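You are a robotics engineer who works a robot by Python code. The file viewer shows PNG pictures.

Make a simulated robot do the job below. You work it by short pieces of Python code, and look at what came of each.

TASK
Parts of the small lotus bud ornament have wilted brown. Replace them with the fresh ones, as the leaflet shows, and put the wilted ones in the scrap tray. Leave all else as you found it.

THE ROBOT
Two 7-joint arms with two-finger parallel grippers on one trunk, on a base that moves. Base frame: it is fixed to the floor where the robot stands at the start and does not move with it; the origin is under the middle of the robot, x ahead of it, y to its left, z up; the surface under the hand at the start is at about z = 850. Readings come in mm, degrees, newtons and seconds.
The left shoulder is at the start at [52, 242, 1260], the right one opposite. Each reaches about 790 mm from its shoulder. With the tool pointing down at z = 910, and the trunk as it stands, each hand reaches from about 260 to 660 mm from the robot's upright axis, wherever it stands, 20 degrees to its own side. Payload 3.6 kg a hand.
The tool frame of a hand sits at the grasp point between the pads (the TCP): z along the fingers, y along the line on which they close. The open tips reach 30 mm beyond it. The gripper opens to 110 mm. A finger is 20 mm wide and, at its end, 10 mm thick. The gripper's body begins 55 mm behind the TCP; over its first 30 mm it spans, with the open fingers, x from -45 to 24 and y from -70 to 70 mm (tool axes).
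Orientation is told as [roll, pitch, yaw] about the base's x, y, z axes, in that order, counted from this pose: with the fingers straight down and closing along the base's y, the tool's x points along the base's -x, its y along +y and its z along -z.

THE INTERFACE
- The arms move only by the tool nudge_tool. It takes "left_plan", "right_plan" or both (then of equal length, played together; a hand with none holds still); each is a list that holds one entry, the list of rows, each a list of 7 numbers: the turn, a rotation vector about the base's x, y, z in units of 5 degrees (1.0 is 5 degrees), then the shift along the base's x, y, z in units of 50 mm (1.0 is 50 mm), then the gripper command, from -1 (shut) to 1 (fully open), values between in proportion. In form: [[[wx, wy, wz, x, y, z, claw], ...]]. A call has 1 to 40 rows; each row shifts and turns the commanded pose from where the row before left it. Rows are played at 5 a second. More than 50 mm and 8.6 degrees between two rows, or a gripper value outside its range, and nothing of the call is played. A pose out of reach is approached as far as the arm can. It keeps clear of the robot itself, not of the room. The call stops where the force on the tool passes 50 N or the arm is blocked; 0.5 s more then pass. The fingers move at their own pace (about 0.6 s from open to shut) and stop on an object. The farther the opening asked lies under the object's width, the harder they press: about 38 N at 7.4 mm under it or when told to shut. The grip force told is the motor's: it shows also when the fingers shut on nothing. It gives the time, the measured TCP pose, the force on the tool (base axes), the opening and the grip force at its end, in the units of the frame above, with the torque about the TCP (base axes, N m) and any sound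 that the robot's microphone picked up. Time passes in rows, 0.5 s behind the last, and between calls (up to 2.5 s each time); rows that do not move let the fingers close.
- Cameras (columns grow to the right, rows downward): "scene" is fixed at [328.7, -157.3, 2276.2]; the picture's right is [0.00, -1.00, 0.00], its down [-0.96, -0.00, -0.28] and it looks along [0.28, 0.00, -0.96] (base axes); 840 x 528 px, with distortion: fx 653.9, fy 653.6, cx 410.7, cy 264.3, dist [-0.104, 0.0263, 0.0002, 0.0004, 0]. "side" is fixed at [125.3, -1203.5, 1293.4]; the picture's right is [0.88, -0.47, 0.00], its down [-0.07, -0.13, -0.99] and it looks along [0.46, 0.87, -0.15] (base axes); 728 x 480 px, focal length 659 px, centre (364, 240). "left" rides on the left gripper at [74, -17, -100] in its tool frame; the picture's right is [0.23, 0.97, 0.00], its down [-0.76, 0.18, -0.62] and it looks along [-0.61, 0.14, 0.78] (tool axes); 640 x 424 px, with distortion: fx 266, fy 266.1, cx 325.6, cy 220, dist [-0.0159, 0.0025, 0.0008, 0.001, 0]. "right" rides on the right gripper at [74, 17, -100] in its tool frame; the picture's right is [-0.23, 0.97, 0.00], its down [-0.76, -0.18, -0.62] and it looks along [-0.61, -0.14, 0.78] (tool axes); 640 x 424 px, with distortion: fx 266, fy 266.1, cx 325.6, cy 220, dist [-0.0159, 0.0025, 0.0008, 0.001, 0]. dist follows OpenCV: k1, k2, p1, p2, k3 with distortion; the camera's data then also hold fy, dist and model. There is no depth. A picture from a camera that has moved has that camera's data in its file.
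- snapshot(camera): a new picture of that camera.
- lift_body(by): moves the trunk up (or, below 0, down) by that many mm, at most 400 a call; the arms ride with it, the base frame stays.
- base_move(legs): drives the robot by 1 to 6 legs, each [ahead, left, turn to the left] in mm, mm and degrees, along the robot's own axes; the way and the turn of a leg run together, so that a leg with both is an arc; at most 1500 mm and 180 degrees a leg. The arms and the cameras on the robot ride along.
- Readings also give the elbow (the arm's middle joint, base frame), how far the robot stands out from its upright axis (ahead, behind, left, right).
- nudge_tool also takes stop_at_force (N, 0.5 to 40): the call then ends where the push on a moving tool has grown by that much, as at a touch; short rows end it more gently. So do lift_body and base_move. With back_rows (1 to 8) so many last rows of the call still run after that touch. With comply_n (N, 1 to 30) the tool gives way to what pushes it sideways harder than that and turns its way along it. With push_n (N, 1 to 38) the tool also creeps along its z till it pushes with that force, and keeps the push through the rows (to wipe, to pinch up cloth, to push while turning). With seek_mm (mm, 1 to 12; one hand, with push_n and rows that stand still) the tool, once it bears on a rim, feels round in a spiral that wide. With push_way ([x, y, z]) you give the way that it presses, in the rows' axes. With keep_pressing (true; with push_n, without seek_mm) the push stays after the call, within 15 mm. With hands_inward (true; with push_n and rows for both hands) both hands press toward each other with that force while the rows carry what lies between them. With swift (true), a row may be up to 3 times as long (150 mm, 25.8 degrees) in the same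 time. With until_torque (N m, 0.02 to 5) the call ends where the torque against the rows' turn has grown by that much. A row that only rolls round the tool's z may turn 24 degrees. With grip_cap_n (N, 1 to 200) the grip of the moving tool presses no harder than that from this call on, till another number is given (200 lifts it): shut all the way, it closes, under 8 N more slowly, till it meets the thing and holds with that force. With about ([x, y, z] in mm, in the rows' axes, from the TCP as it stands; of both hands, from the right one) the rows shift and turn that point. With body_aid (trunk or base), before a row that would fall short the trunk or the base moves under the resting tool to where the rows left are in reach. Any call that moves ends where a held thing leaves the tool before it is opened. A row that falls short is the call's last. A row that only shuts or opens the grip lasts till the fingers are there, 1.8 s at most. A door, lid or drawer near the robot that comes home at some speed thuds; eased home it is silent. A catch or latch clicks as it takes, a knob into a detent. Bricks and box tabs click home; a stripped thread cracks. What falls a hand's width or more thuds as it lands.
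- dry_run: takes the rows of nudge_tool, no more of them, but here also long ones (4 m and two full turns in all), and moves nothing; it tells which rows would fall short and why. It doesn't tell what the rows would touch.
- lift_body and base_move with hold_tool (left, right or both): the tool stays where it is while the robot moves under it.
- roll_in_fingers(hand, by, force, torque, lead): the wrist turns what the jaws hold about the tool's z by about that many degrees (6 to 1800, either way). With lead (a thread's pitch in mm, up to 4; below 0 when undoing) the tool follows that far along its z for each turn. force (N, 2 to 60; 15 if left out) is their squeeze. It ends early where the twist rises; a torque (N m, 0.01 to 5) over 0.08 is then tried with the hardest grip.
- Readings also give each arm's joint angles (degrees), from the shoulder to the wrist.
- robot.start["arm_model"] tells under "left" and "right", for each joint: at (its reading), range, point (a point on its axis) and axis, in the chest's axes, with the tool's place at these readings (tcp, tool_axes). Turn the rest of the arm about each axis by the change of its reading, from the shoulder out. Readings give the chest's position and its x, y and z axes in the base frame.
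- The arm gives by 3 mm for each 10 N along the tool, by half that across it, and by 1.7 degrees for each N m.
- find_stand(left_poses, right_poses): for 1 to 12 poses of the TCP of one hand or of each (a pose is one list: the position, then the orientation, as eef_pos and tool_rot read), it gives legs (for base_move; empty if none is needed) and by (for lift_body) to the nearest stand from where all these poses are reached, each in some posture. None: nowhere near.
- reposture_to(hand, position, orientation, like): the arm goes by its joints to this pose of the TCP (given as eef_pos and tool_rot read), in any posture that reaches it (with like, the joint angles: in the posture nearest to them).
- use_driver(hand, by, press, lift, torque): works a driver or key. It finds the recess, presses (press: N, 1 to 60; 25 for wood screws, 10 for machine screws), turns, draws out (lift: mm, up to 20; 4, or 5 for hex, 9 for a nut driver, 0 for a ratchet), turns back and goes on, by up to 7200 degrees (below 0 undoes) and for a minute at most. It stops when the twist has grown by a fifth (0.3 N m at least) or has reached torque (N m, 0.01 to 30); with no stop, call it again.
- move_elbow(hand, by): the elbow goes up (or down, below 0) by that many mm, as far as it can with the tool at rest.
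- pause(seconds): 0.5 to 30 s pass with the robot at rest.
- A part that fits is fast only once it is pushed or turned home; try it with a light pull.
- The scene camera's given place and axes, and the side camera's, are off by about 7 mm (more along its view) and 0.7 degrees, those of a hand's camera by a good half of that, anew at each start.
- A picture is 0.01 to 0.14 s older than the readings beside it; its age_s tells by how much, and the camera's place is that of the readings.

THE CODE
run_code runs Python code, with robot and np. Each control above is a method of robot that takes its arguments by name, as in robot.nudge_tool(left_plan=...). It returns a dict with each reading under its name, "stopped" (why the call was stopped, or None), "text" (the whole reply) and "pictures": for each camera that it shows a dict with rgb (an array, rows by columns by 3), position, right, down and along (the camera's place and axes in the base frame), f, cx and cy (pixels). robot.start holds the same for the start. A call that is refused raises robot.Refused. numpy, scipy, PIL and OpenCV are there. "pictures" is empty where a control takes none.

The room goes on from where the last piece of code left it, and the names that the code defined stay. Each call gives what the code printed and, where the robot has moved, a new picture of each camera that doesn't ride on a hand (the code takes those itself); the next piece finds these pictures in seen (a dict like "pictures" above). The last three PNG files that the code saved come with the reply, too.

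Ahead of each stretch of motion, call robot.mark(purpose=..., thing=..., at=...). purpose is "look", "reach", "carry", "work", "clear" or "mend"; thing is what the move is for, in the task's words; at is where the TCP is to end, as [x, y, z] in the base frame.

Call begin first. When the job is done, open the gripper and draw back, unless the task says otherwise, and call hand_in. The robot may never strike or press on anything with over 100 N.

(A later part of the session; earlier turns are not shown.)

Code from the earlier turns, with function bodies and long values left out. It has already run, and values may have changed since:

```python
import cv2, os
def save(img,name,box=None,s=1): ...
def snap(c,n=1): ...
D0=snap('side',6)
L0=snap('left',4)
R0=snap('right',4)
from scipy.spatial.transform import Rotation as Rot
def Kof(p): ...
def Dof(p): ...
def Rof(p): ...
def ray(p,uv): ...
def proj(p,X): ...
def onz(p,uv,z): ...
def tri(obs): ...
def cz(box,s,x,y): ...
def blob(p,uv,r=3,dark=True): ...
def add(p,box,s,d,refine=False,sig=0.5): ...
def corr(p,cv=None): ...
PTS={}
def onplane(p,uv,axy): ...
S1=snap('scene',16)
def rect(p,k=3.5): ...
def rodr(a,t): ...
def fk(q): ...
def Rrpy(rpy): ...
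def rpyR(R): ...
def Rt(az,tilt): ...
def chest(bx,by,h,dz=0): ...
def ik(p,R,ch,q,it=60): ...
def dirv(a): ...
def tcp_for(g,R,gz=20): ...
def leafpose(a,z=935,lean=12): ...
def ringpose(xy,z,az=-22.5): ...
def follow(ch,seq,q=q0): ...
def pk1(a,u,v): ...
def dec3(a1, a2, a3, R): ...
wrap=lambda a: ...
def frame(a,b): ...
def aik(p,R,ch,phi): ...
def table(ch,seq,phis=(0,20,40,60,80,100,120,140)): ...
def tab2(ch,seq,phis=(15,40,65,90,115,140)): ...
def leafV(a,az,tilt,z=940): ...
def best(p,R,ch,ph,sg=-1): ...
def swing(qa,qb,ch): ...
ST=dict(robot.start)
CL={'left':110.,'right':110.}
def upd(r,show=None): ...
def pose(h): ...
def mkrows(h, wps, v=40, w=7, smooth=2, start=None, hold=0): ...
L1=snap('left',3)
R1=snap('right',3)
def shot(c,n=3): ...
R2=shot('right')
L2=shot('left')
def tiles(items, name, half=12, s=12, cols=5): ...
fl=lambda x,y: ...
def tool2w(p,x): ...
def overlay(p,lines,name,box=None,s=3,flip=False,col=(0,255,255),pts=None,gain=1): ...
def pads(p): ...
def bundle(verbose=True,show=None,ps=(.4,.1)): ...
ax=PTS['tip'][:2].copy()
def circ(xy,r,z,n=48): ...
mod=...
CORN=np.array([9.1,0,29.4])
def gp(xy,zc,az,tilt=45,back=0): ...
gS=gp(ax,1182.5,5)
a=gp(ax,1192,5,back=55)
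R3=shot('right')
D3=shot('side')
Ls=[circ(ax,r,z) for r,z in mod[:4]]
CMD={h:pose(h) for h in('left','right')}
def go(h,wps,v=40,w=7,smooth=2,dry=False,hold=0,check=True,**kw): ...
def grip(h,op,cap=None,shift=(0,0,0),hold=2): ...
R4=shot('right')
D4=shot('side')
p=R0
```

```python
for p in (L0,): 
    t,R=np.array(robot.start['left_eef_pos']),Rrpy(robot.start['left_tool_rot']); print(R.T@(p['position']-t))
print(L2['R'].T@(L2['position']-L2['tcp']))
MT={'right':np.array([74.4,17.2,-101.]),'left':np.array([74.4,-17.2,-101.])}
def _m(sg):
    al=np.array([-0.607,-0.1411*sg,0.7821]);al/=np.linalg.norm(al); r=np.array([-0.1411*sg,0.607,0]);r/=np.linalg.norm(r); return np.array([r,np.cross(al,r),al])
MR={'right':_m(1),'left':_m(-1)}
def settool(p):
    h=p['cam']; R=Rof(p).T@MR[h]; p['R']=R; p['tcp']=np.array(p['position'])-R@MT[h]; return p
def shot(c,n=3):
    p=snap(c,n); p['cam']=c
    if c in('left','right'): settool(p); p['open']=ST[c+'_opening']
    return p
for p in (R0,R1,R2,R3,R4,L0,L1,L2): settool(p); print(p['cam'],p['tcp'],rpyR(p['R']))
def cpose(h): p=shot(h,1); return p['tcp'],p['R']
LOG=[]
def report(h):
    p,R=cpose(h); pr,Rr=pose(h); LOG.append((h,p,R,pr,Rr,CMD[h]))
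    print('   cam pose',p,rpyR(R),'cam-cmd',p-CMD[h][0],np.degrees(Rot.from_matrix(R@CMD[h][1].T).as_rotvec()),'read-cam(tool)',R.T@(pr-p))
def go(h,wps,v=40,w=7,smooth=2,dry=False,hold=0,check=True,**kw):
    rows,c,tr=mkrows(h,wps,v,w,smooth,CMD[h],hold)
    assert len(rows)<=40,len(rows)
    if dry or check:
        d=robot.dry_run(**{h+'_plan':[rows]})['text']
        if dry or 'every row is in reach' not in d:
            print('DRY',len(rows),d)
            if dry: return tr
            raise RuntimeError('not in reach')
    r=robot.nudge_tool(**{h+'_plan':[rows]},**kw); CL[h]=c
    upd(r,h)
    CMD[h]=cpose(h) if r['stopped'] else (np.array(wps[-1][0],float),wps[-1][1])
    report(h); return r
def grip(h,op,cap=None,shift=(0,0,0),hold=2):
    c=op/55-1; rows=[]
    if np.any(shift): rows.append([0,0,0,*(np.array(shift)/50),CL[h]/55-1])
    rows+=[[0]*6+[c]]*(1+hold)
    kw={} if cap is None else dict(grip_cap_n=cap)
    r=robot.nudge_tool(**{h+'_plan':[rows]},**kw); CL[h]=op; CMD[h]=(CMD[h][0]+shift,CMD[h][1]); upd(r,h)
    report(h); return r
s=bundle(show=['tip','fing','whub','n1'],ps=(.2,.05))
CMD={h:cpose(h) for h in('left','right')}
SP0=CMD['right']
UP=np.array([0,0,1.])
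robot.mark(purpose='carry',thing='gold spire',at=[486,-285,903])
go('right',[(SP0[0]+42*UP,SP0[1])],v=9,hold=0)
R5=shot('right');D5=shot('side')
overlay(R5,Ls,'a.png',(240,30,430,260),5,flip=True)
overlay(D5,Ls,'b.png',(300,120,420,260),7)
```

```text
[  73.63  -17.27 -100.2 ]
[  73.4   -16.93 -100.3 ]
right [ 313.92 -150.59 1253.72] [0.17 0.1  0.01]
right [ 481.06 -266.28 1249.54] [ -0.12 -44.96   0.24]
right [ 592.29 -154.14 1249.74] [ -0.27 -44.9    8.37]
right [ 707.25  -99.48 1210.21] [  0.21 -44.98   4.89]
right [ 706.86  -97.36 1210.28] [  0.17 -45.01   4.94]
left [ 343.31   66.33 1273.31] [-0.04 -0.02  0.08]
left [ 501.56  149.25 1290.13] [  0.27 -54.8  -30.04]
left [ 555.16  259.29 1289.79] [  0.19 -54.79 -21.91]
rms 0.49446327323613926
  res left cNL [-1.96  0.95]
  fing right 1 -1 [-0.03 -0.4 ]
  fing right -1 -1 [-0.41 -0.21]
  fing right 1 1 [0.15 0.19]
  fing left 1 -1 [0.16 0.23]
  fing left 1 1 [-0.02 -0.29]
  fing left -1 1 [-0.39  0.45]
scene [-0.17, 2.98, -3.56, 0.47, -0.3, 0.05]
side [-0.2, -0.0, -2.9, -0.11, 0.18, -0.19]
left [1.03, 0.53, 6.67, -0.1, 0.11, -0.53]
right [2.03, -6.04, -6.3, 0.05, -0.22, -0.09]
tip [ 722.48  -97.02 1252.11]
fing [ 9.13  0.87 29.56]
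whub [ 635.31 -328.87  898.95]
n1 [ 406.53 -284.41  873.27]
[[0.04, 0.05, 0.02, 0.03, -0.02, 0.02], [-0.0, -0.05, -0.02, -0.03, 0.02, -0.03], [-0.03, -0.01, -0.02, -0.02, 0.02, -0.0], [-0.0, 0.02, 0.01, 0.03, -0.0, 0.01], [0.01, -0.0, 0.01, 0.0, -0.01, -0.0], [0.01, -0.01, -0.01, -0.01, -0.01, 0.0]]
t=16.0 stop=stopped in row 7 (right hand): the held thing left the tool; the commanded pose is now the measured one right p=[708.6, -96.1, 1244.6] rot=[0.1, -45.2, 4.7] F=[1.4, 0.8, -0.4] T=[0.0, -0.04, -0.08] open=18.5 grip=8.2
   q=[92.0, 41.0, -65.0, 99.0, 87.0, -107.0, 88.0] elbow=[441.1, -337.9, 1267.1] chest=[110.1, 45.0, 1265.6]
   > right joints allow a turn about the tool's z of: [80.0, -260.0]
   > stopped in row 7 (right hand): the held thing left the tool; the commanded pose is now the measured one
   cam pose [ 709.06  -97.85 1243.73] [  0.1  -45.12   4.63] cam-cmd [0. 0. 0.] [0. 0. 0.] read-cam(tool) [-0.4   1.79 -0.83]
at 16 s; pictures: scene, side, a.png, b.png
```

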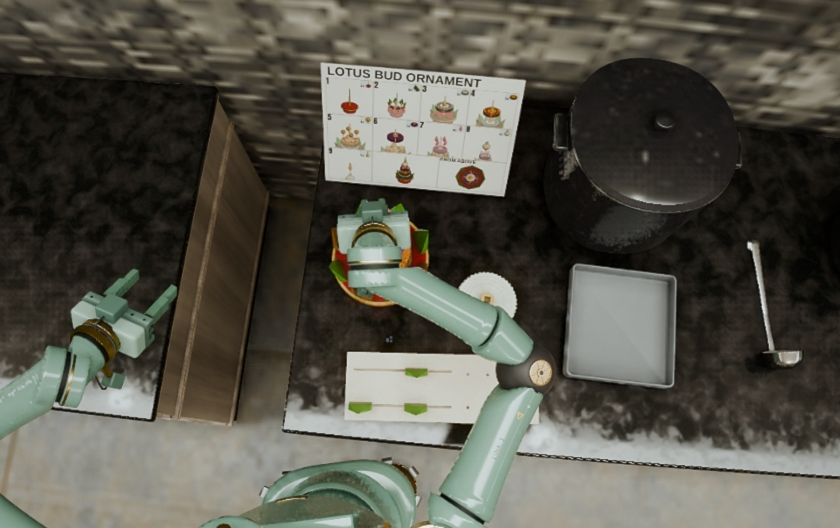

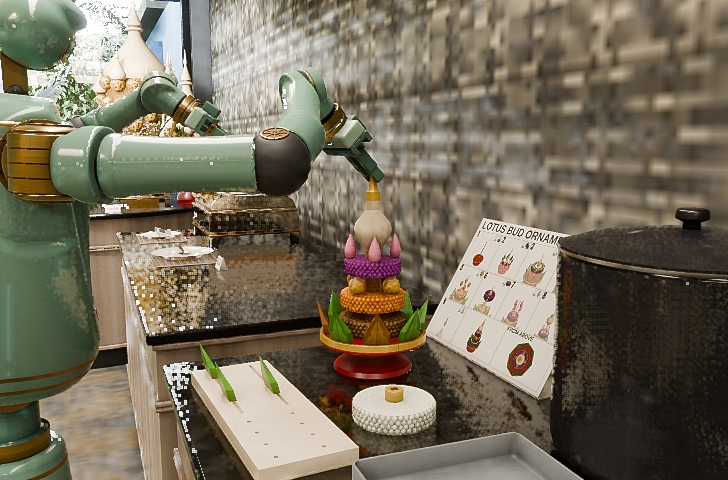

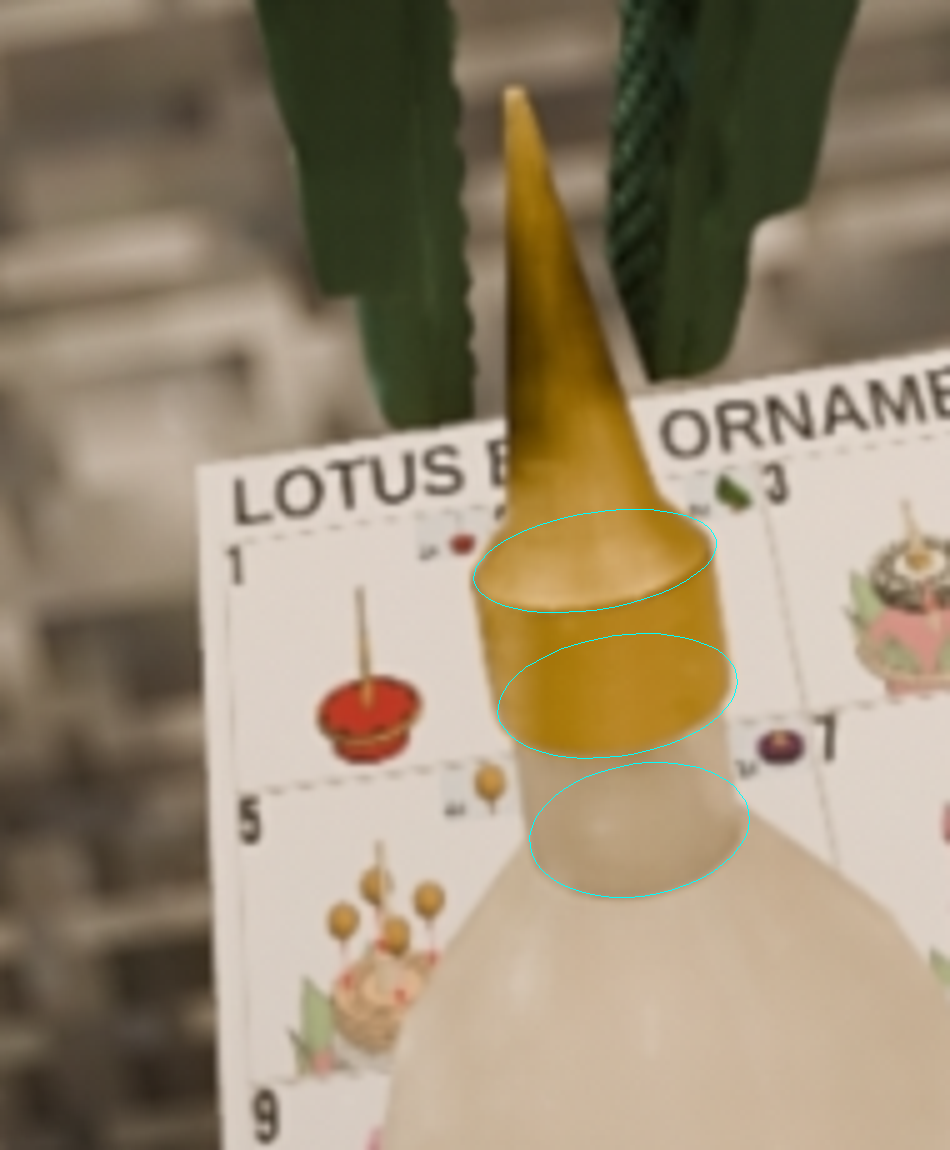

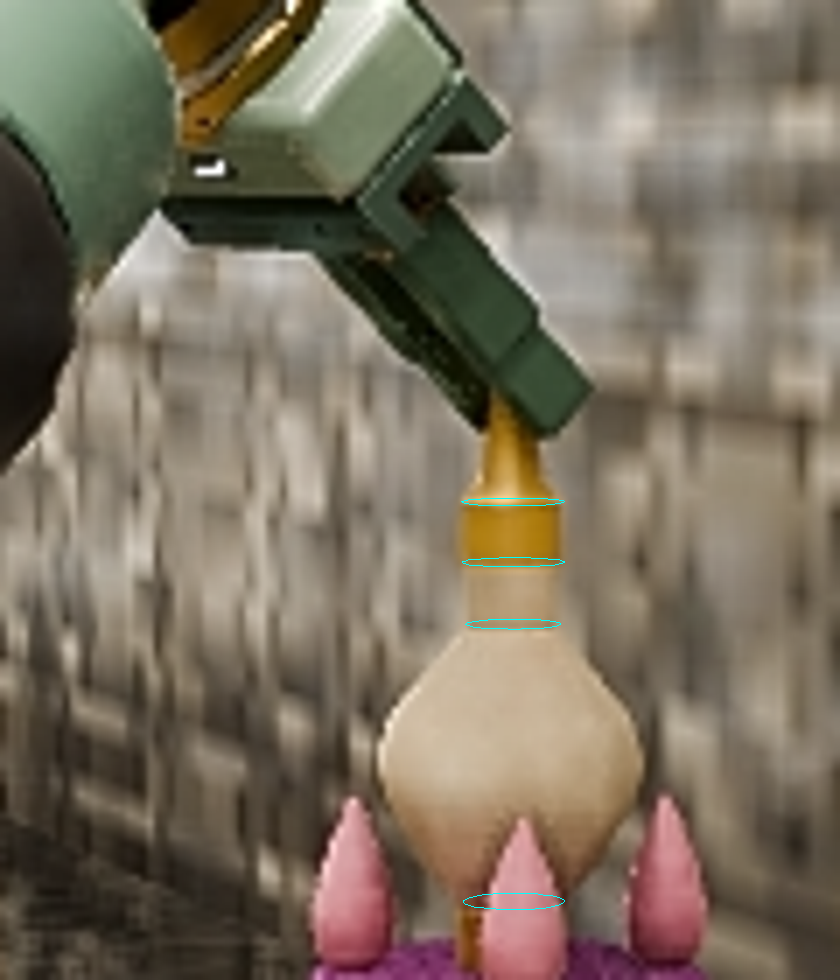

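```python
TL,BR,BL=PTS['lTL'],PTS['lBR'],PTS['lBL']
def rectp(p,a0,a1,b0,b1,k=8):
    W=int(420*(a1-a0)*k);H=int(300*(b1-b0)*k)
    a,b=np.meshgrid(np.linspace(a0,a1,W),np.linspace(b0,b1,H))
    X=TL+a[...,None]*(BR-BL)+b[...,None]*(BL-TL)
    uv=proj(corr(p),X.reshape(-1,3)).reshape(H,W,2).astype(np.float32)
    return cv2.remap(p['rgb'],uv[...,0],uv[...,1],cv2.INTER_LANCZOS4)
S5=shot('scene',10)
L5=shot('left',8)
save(np.hstack([rectp(p,0.02,0.27,0.68,0.98,5) for p in (L1,L5,S1)]),'a.png')
save(rectp(R5,0,1,0,1,3.5),'b.png')
d=np.abs(D5['rgb'].astype(int)-D0['rgb']).mean(2); save(np.clip(d*4,0,255),'c.png',(300,150,450,390),4)
def shift(a,b,box):
    x0,y0,x1,y1=box; A=cv2.cvtColor(a['rgb'],cv2.COLOR_RGB2GRAY)[y0:y1,x0:x1].astype(np.float32);B=cv2.cvtColor(b['rgb'],cv2.COLOR_RGB2GRAY)[y0:y1,x0:x1].astype(np.float32)
    M=np.eye(2,3,dtype=np.float32); cc,M=cv2.findTransformECC(A,B,M,cv2.MOTION_TRANSLATION,(3,100,1e-6),None,3); return M[:,2],round(cc,3)
print(shift(D0,D5,(320,300,428,378)),shift(D0,D5,(350,190,396,240)))
```

```text
(array([0.  , 0.09], dtype=float32), 0.985) (array([0. , 0.1], dtype=float32), 0.98)
at 16 s; pictures: a.png, b.png, c.png
```

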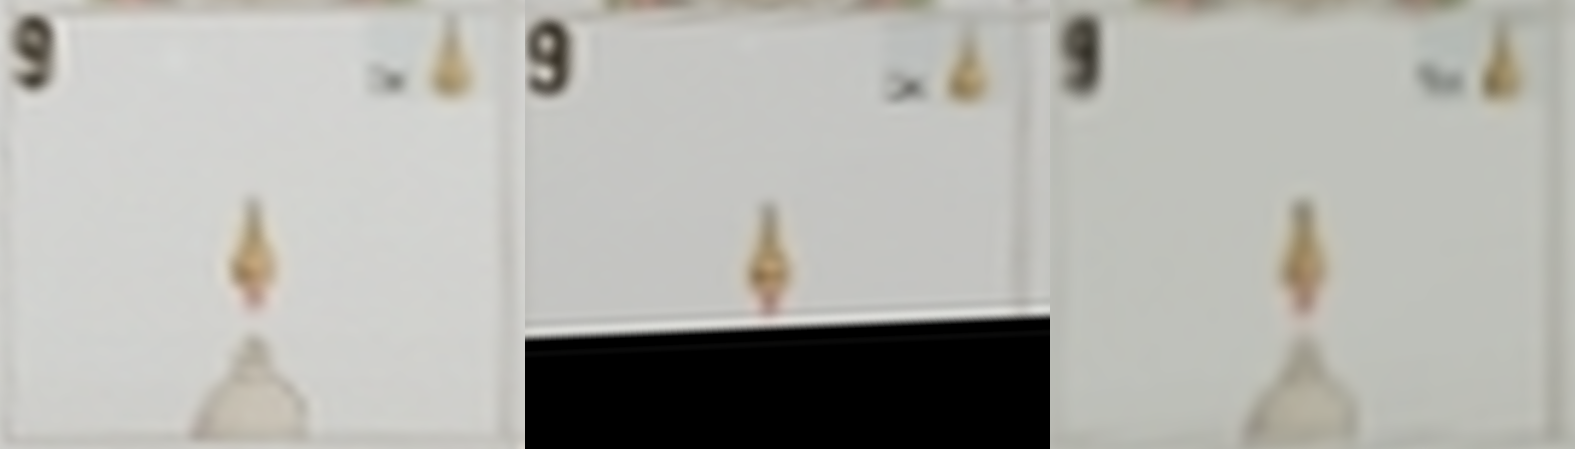

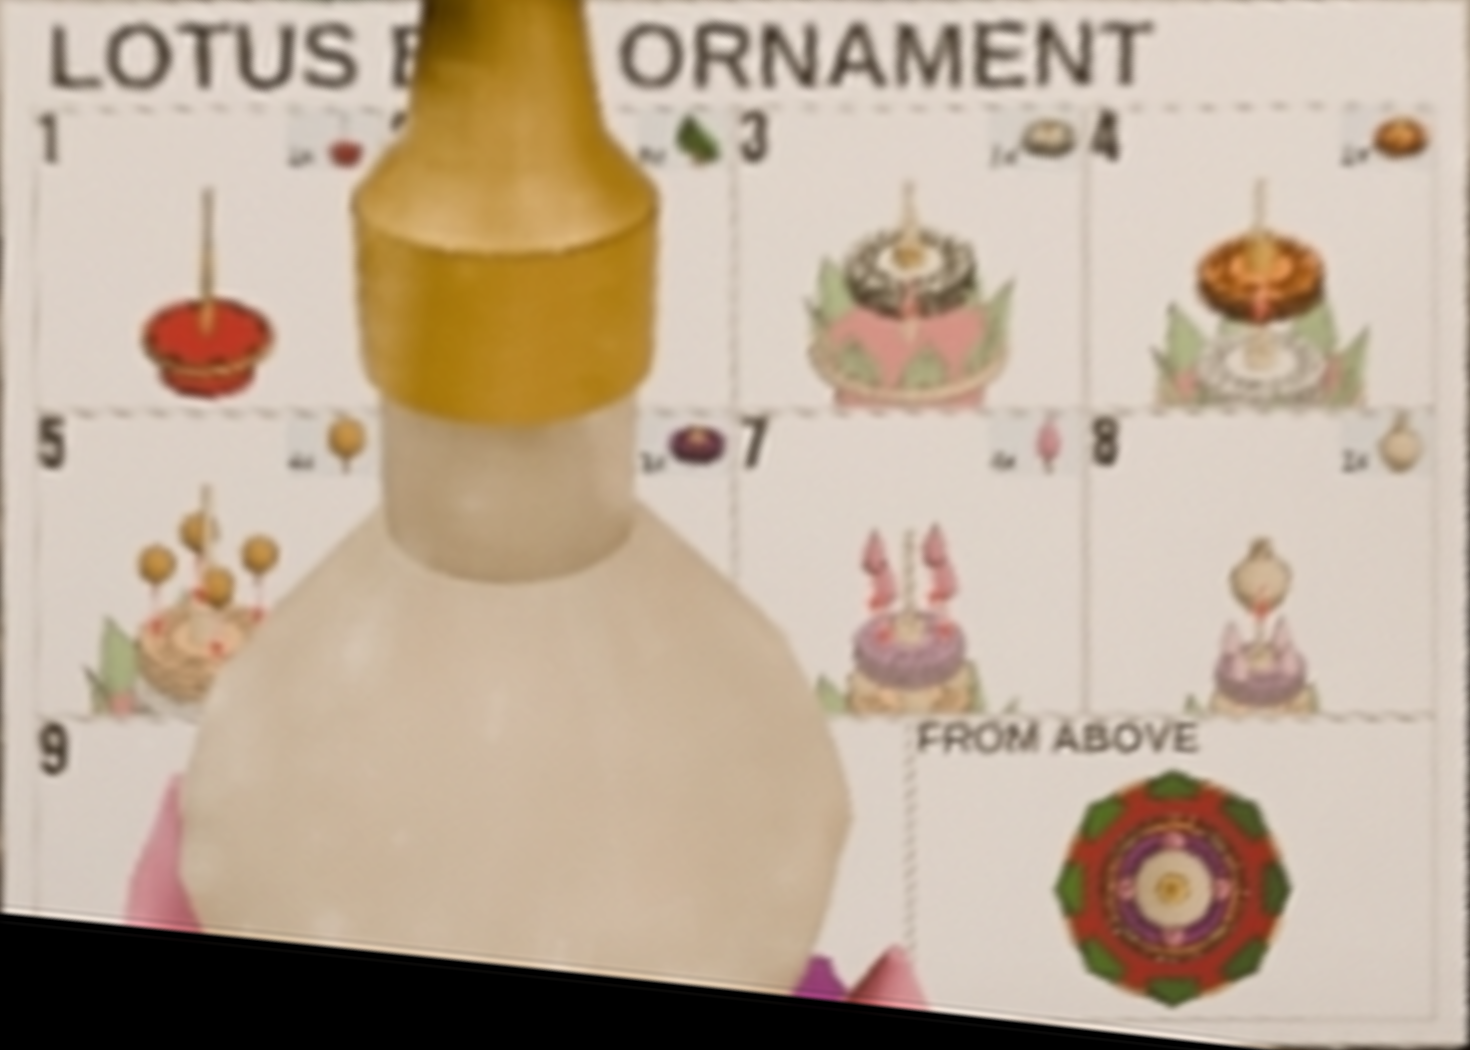

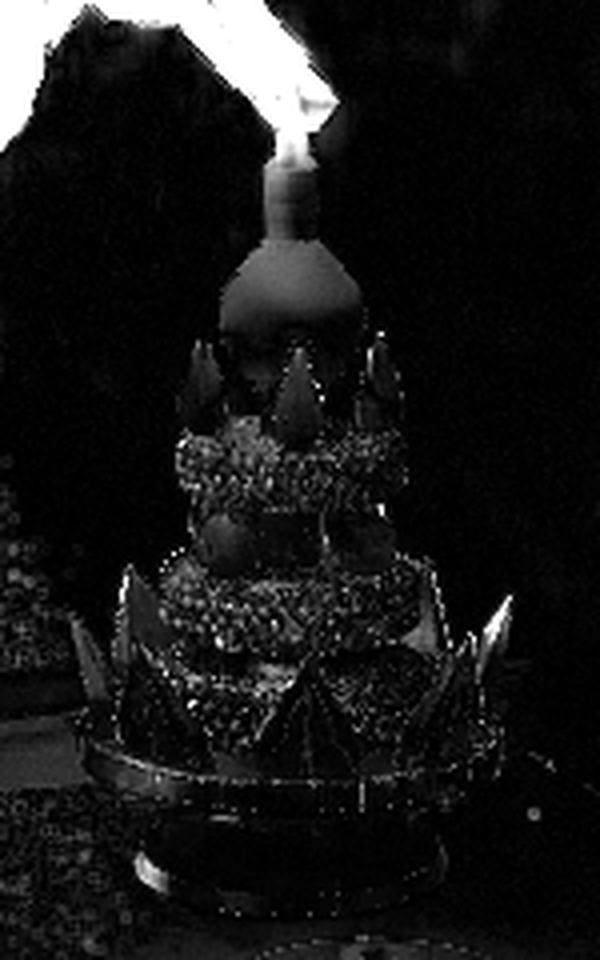

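```python
ax=PTS['tip'][:2].copy(); A3=np.r_[ax,0]; CORN=np.array([9.1,0,29.5])
gS=gp(ax,1181.5,5)
robot.mark(purpose='mend',thing='gold spire',at=gS[0].tolist())
CL['right']=38
p,R=CMD['right']
go('right',[(p+[0,0,-2],R,38,1),(gS[0],gS[1],38,14)],smooth=1)
R6=shot('right'); Ls=[circ(ax,r,z) for r,z in mod[:3]]
overlay(R6,Ls+pads(R6),'a.png',(260,110,410,260),6,flip=True)
```

```text
t=18.2 stop=None right p=[707.9, -97.5, 1207.3] rot=[0.0, -45.1, 5.1] F=[0.7, -0.2, -0.7] T=[0.01, 0.01, -0.01] open=37.5 grip=0.1
   q=[88.0, 42.0, -66.0, 102.0, 82.0, -103.0, 88.0] elbow=[435.7, -347.1, 1246.5] chest=[110.1, 44.7, 1265.6]
   > right joints allow a turn about the tool's z of: [80.0, -260.0]
   cam pose [ 706.8   -96.91 1209.28] [  0.07 -45.05   5.22] cam-cmd [-1.32  1.37  0.49] [ 0.06 -0.04  0.27] read-cam(tool) [ 0.66 -0.69  2.14]
at 18 s; pictures: scene, side, a.png
```

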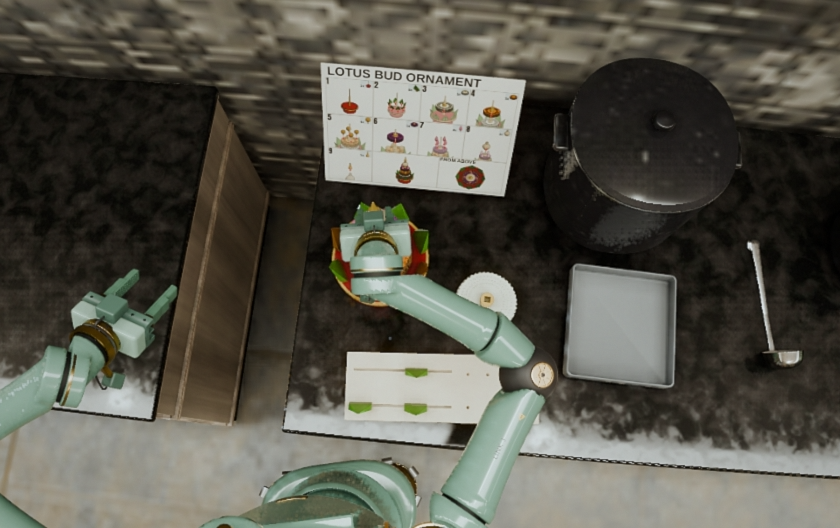

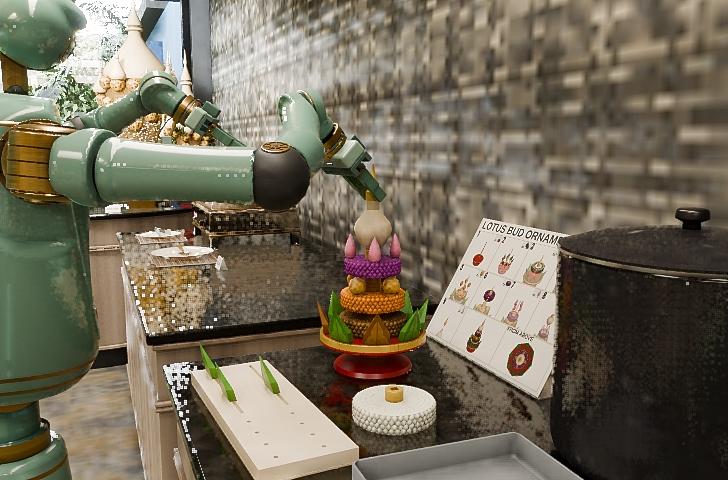

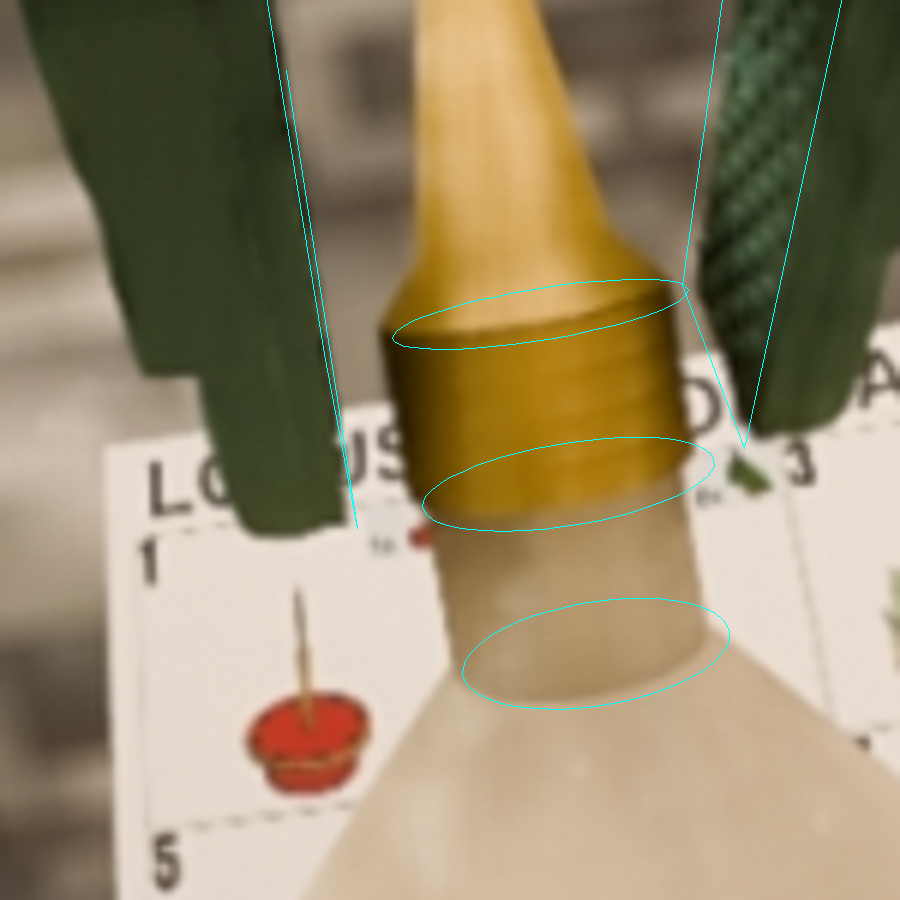

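```python
grip('right',0,25,shift=(0,0.6,0))
R7=shot('right');D7=shot('side')
p,R=CMD['right']; SP0=(p.copy(),R.copy())
robot.mark(purpose='work',thing='gold spire',at=(p+4*UP).tolist())
go('right',[(p+4*UP,R)],v=1.5,smooth=0,hold=3,stop_at_force=16)
R8=shot('right');D8=shot('side')
print(shift(D7,D8,(320,300,428,378)),shift(D7,D8,(350,205,396,240)))
overlay(R8,[],'a.png',(260,110,410,260),6,flip=True)
save(np.hstack([D7['rgb'][150:390,310:440],D8['rgb'][150:390,310:440]]),'b.png',None,5)
```

```text
t=19.5 stop=None right p=[706.1, -98.4, 1211.2] rot=[0.0, -45.1, 5.1] F=[-1.5, -0.9, 1.6] T=[0.04, 0.0, 0.01] open=26.9 grip=22.2
   q=[88.0, 42.0, -66.0, 102.0, 83.0, -103.0, 88.0] elbow=[435.6, -345.5, 1244.1] chest=[109.8, 44.7, 1265.6]
   > right joints allow a turn about the tool's z of: [80.0, -260.0]
   cam pose [ 706.51  -96.27 1210.24] [  0.04 -45.07   5.27] cam-cmd [-1.6   1.41  1.45] [ 0.03 -0.07  0.3 ] read-cam(tool) [-0.25 -2.08 -1.1 ]
t=20.9 stop=None right p=[706.2, -98.4, 1211.3] rot=[0.2, -44.8, 5.2] F=[-3.0, -0.3, -6.5] T=[0.0, 0.07, -0.01] open=26.9 grip=21.9
   q=[88.0, 42.0, -66.0, 102.0, 83.0, -103.0, 88.0] elbow=[434.9, -345.2, 1247.0] chest=[110.2, 44.6, 1265.5]
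   > right joints allow a turn about the tool's z of: [80.0, -260.0]
   cam pose [ 706.29  -98.18 1209.42] [  0.21 -44.76   5.08] cam-cmd [-1.82 -0.5  -3.37] [0.13 0.25 0.23] read-cam(tool) [-1.24 -0.2  -1.41]
(array([-0.  , -0.02], dtype=float32), 0.998) (array([ 0.02, -0.06], dtype=float32), 0.999)
at 21 s; pictures: scene, side, a.png, b.png
```

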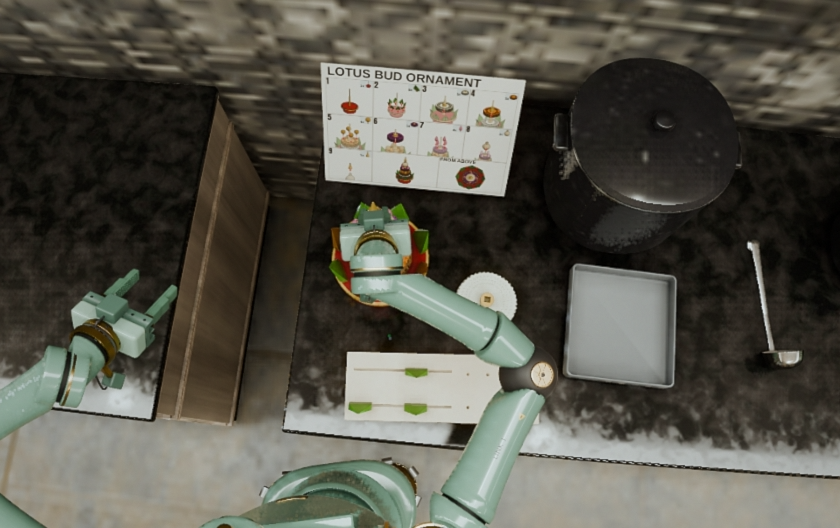

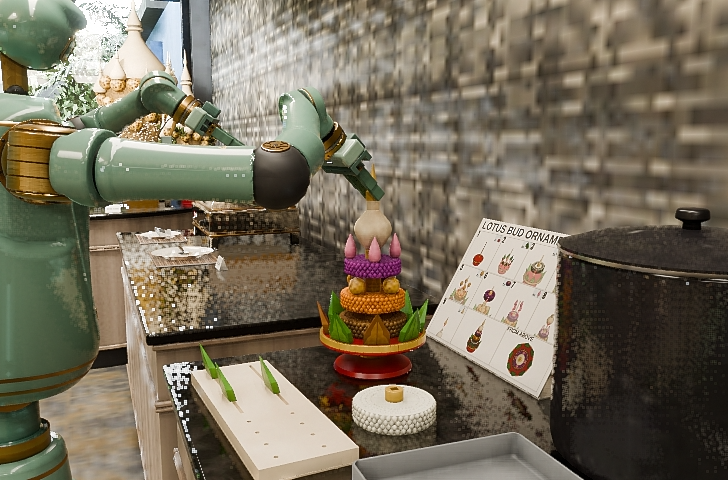

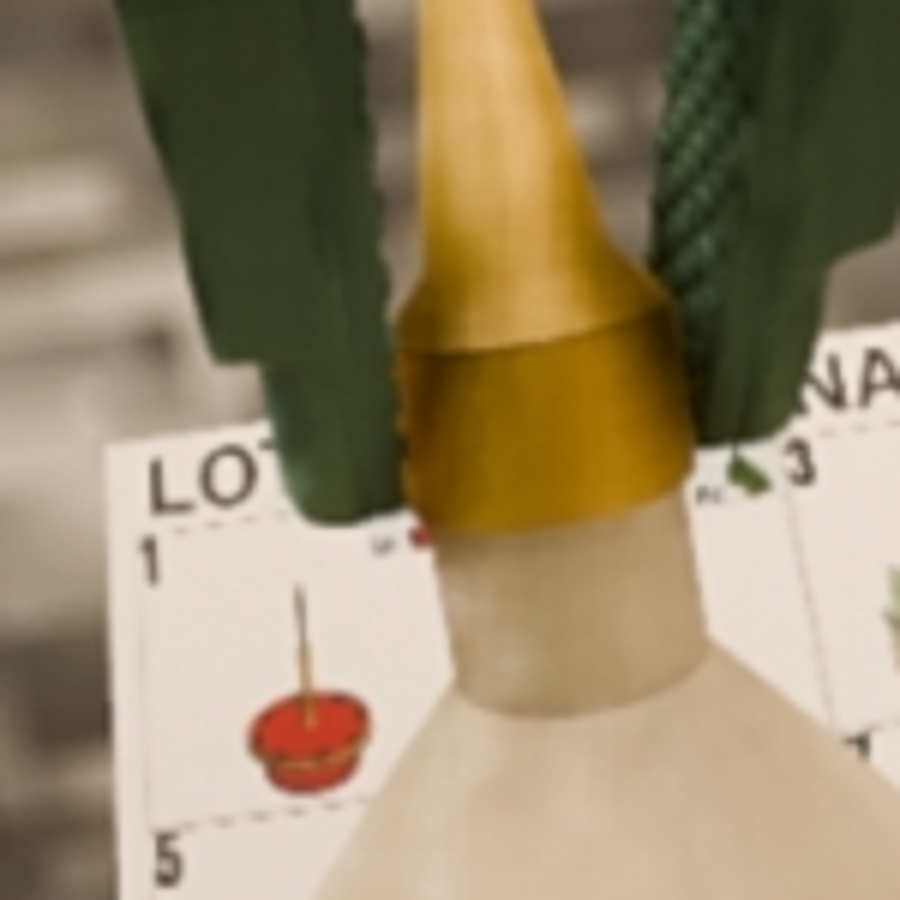

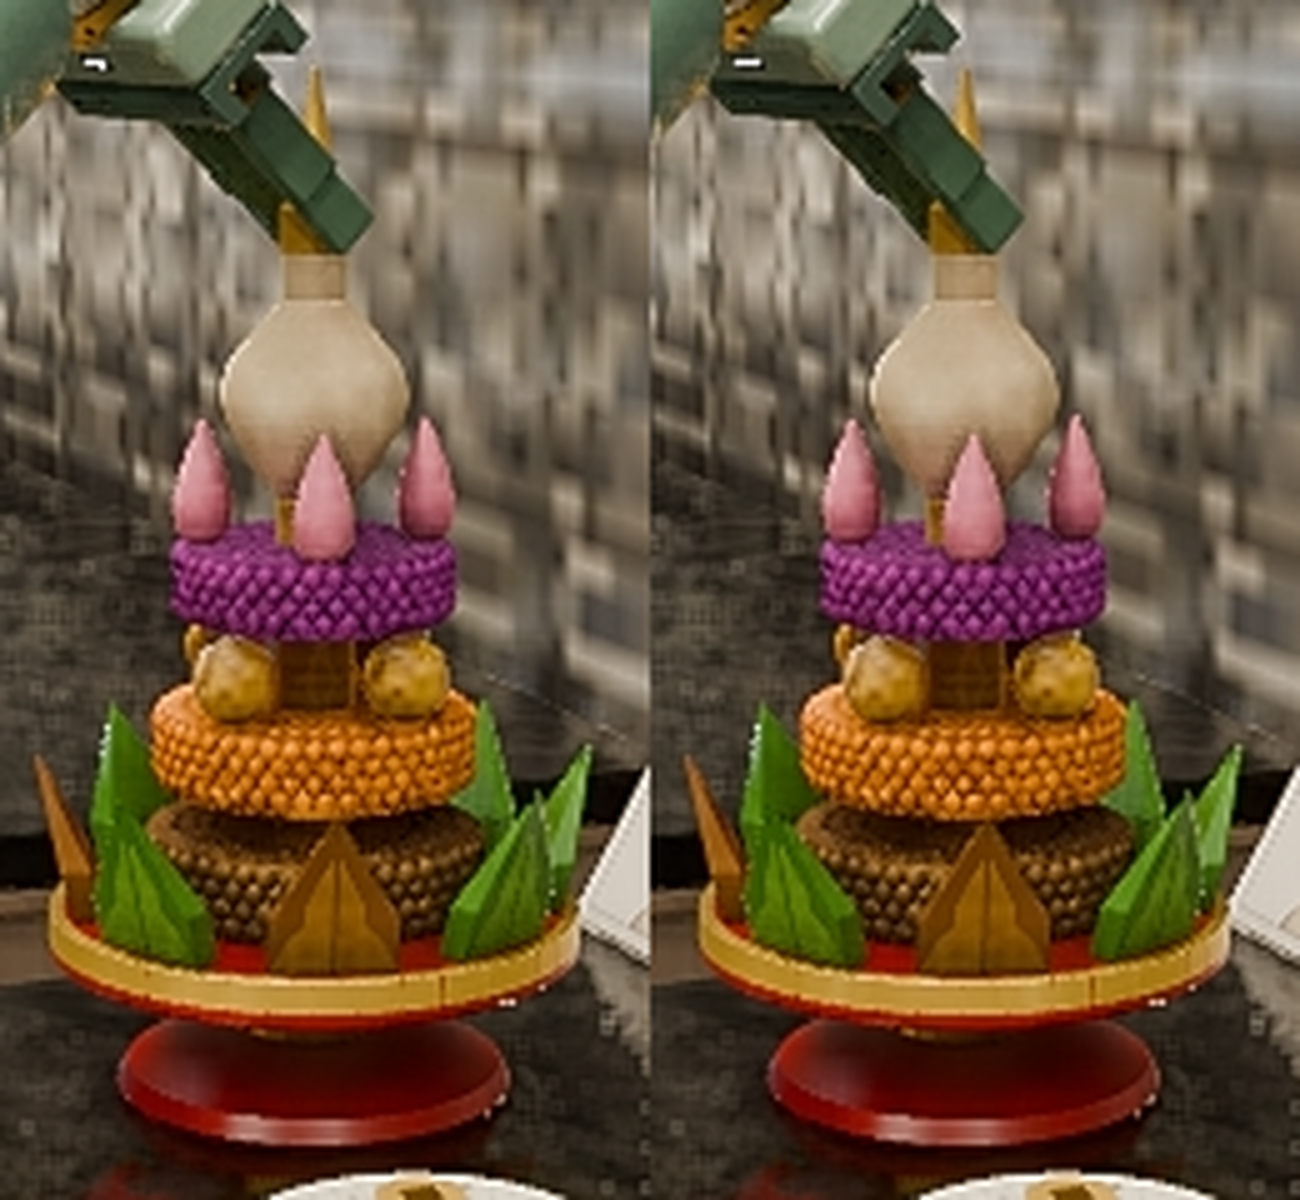

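```python
p,R=CMD['right']
go('right',[(p+[-1,0,5],R)],v=1.7,smooth=0,hold=3,stop_at_force=12)
R9=shot('right');D9=shot('side')
print(shift(D7,D9,(320,300,428,378)),shift(D7,D9,(350,205,396,240)))
overlay(R9,[],'a.png',(260,110,410,260),6,flip=True)
save(np.hstack([D7['rgb'][150:390,310:440],D9['rgb'][150:390,310:440]]),'b.png',None,5)
```

```text
t=22.3 stop=None right p=[706.5, -97.8, 1210.7] rot=[0.0, -44.0, 5.4] F=[-2.4, -0.4, -16.4] T=[-0.03, 0.2, 0.02] open=26.9 grip=22.8
   q=[89.0, 42.0, -66.0, 101.0, 84.0, -104.0, 88.0] elbow=[438.3, -345.9, 1248.0] chest=[111.6, 43.2, 1265.9]
   > right joints allow a turn about the tool's z of: [80.0, -260.0]
   cam pose [ 707.11  -97.86 1209.87] [  0.19 -43.95   5.12] cam-cmd [-0.   -0.18 -7.92] [0.04 1.06 0.25] read-cam(tool) [-0.14  0.12 -1.01]
(array([ 0.06, -0.09], dtype=float32), 0.99) (array([ 0.13, -0.08], dtype=float32), 0.994)
at 22 s; pictures: scene, side, a.png, b.png
```

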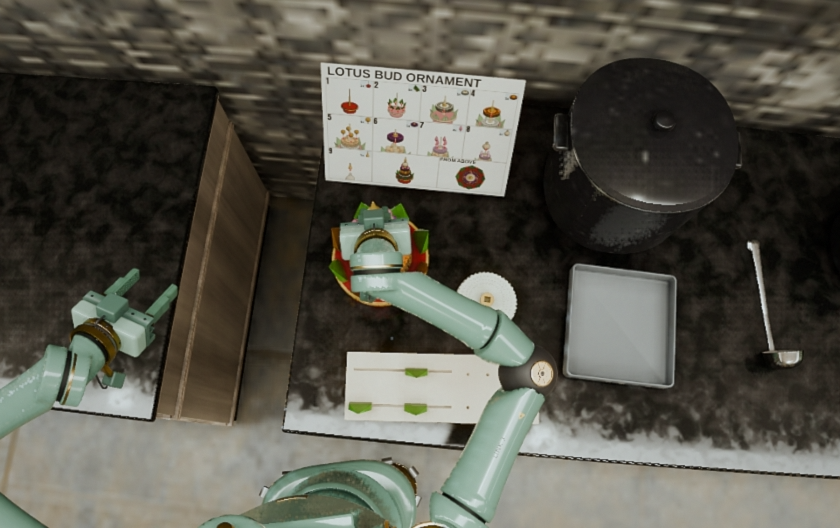

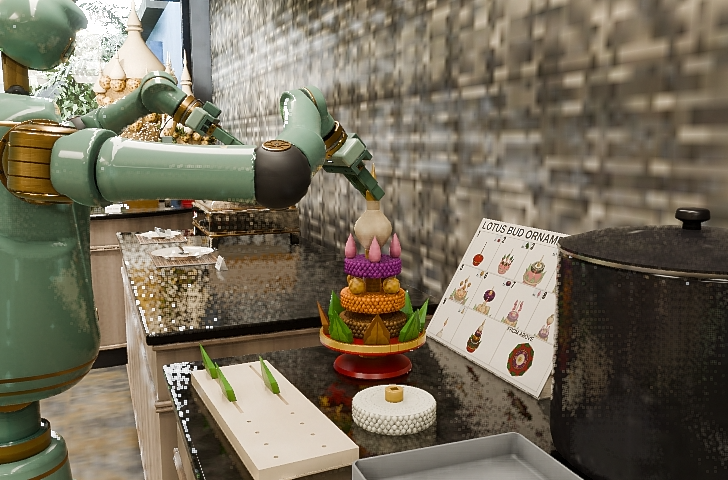

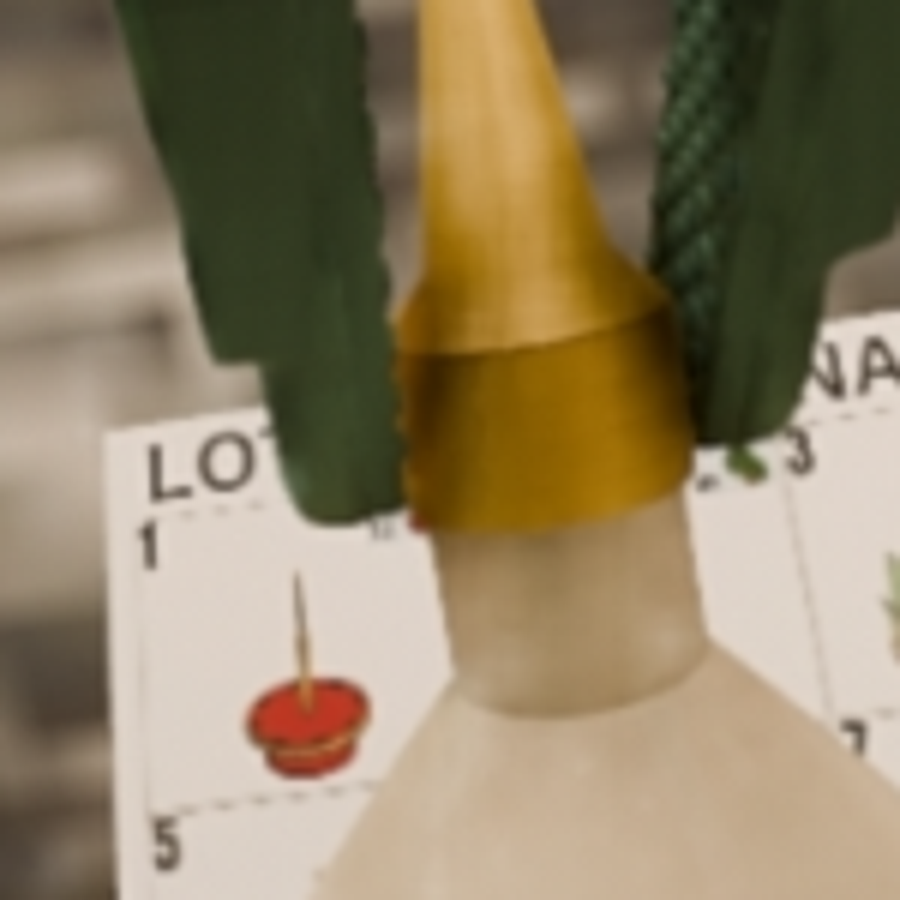

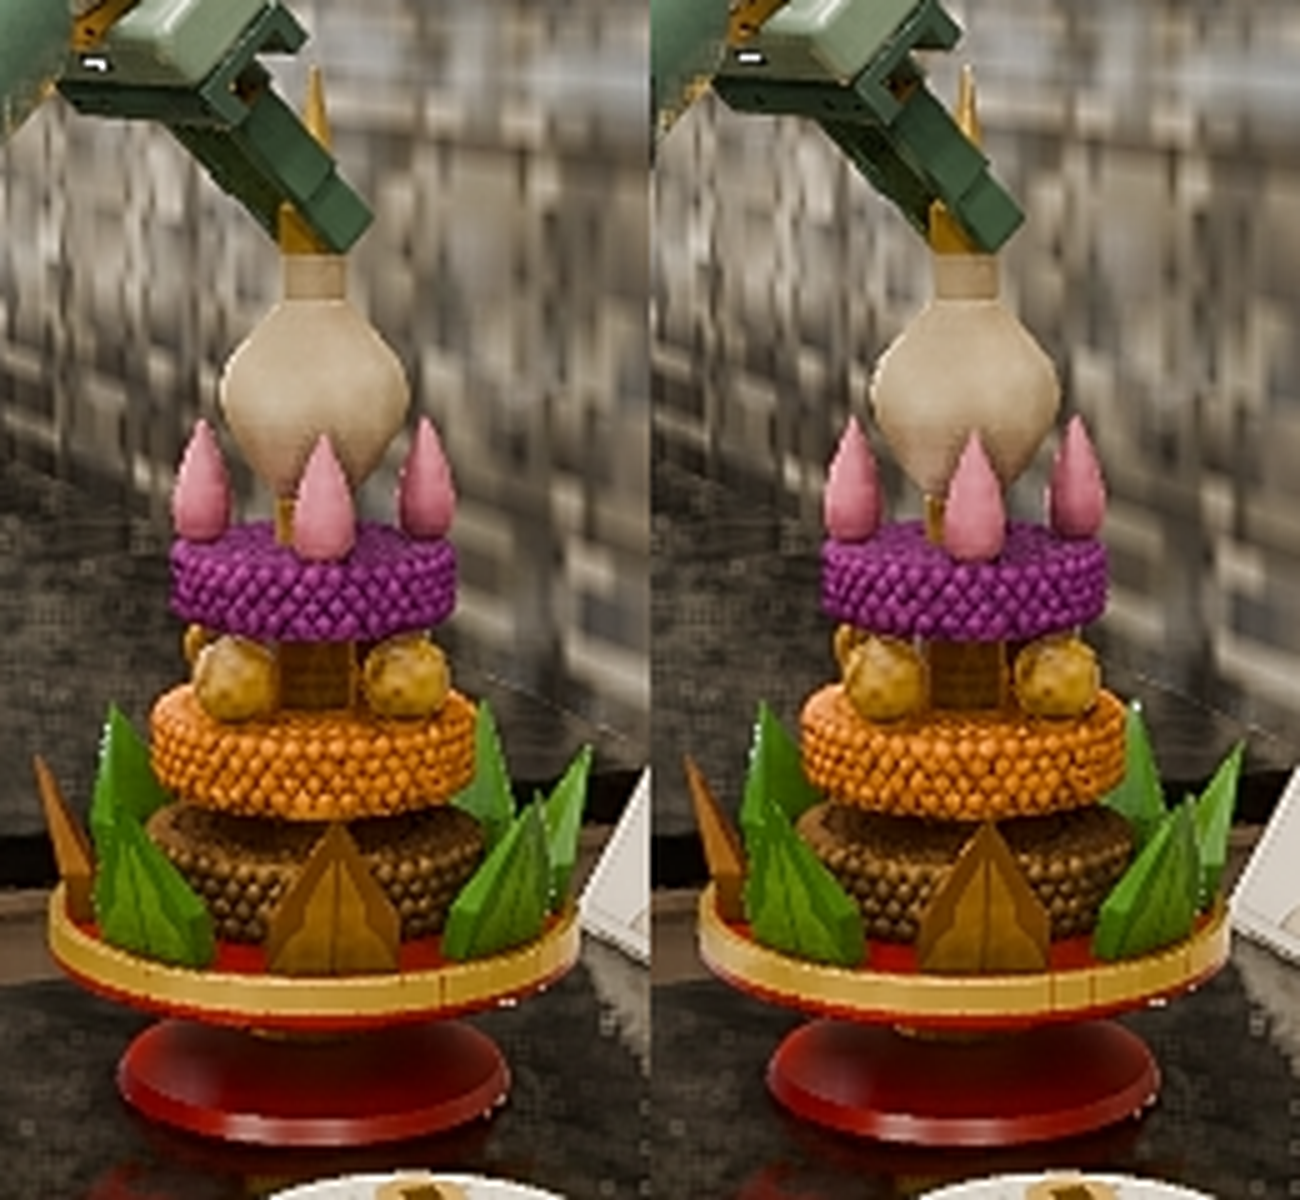

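```python
p,R=CMD['right']
R2_=Rot.from_rotvec(np.radians(1.4)*-R[:,1]).as_matrix()@R
print(rpyR(R2_))
go('right',[(p+[-1.2,0,3],R2_)],v=1.2,smooth=0,hold=3,stop_at_force=12,grip_cap_n=36)
R9=shot('right');D9=shot('side')
print(shift(D7,D9,(320,300,428,378)),shift(D7,D9,(350,205,396,240)))
overlay(R9,[],'a.png',(260,110,410,260),6,flip=True)
save(np.hstack([D7['rgb'][150:390,310:440],D9['rgb'][150:390,310:440]]),'b.png',None,5)
```

```text
[ -0.  -46.4   5. ]
t=23.6 stop=stopped in row 4 (right hand): the force on the tool changed by as much as was asked; the commanded pose now lies on the row's line, as far along as the tool got right p=[706.0, -97.9, 1214.5] rot=[0.0, -44.8, 5.0] F=[-3.3, -1.3, -9.4] T=[-0.06, 0.15, -0.01] open=26.2 grip=37.0
   q=[89.0, 42.0, -66.0, 102.0, 84.0, -104.0, 88.0] elbow=[435.6, -344.7, 1247.2] chest=[111.0, 43.9, 1264.7]
   > right joints allow a turn about the tool's z of: [80.0, -260.0]
   > stopped in row 4 (right hand): the force on the tool changed by as much as was asked; the commanded pose now lies on the row's line, as far along as the tool got
   cam pose [ 706.79  -97.98 1213.65] [ -0.01 -44.79   5.07] cam-cmd [0. 0. 0.] [0. 0. 0.] read-cam(tool) [-0.05  0.15 -1.16]
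(array([0.26, 0.1 ], dtype=float32), 0.972) (array([0.25, 0.05], dtype=float32), 0.982)
at 24 s; pictures: scene, side, a.png, b.png
```

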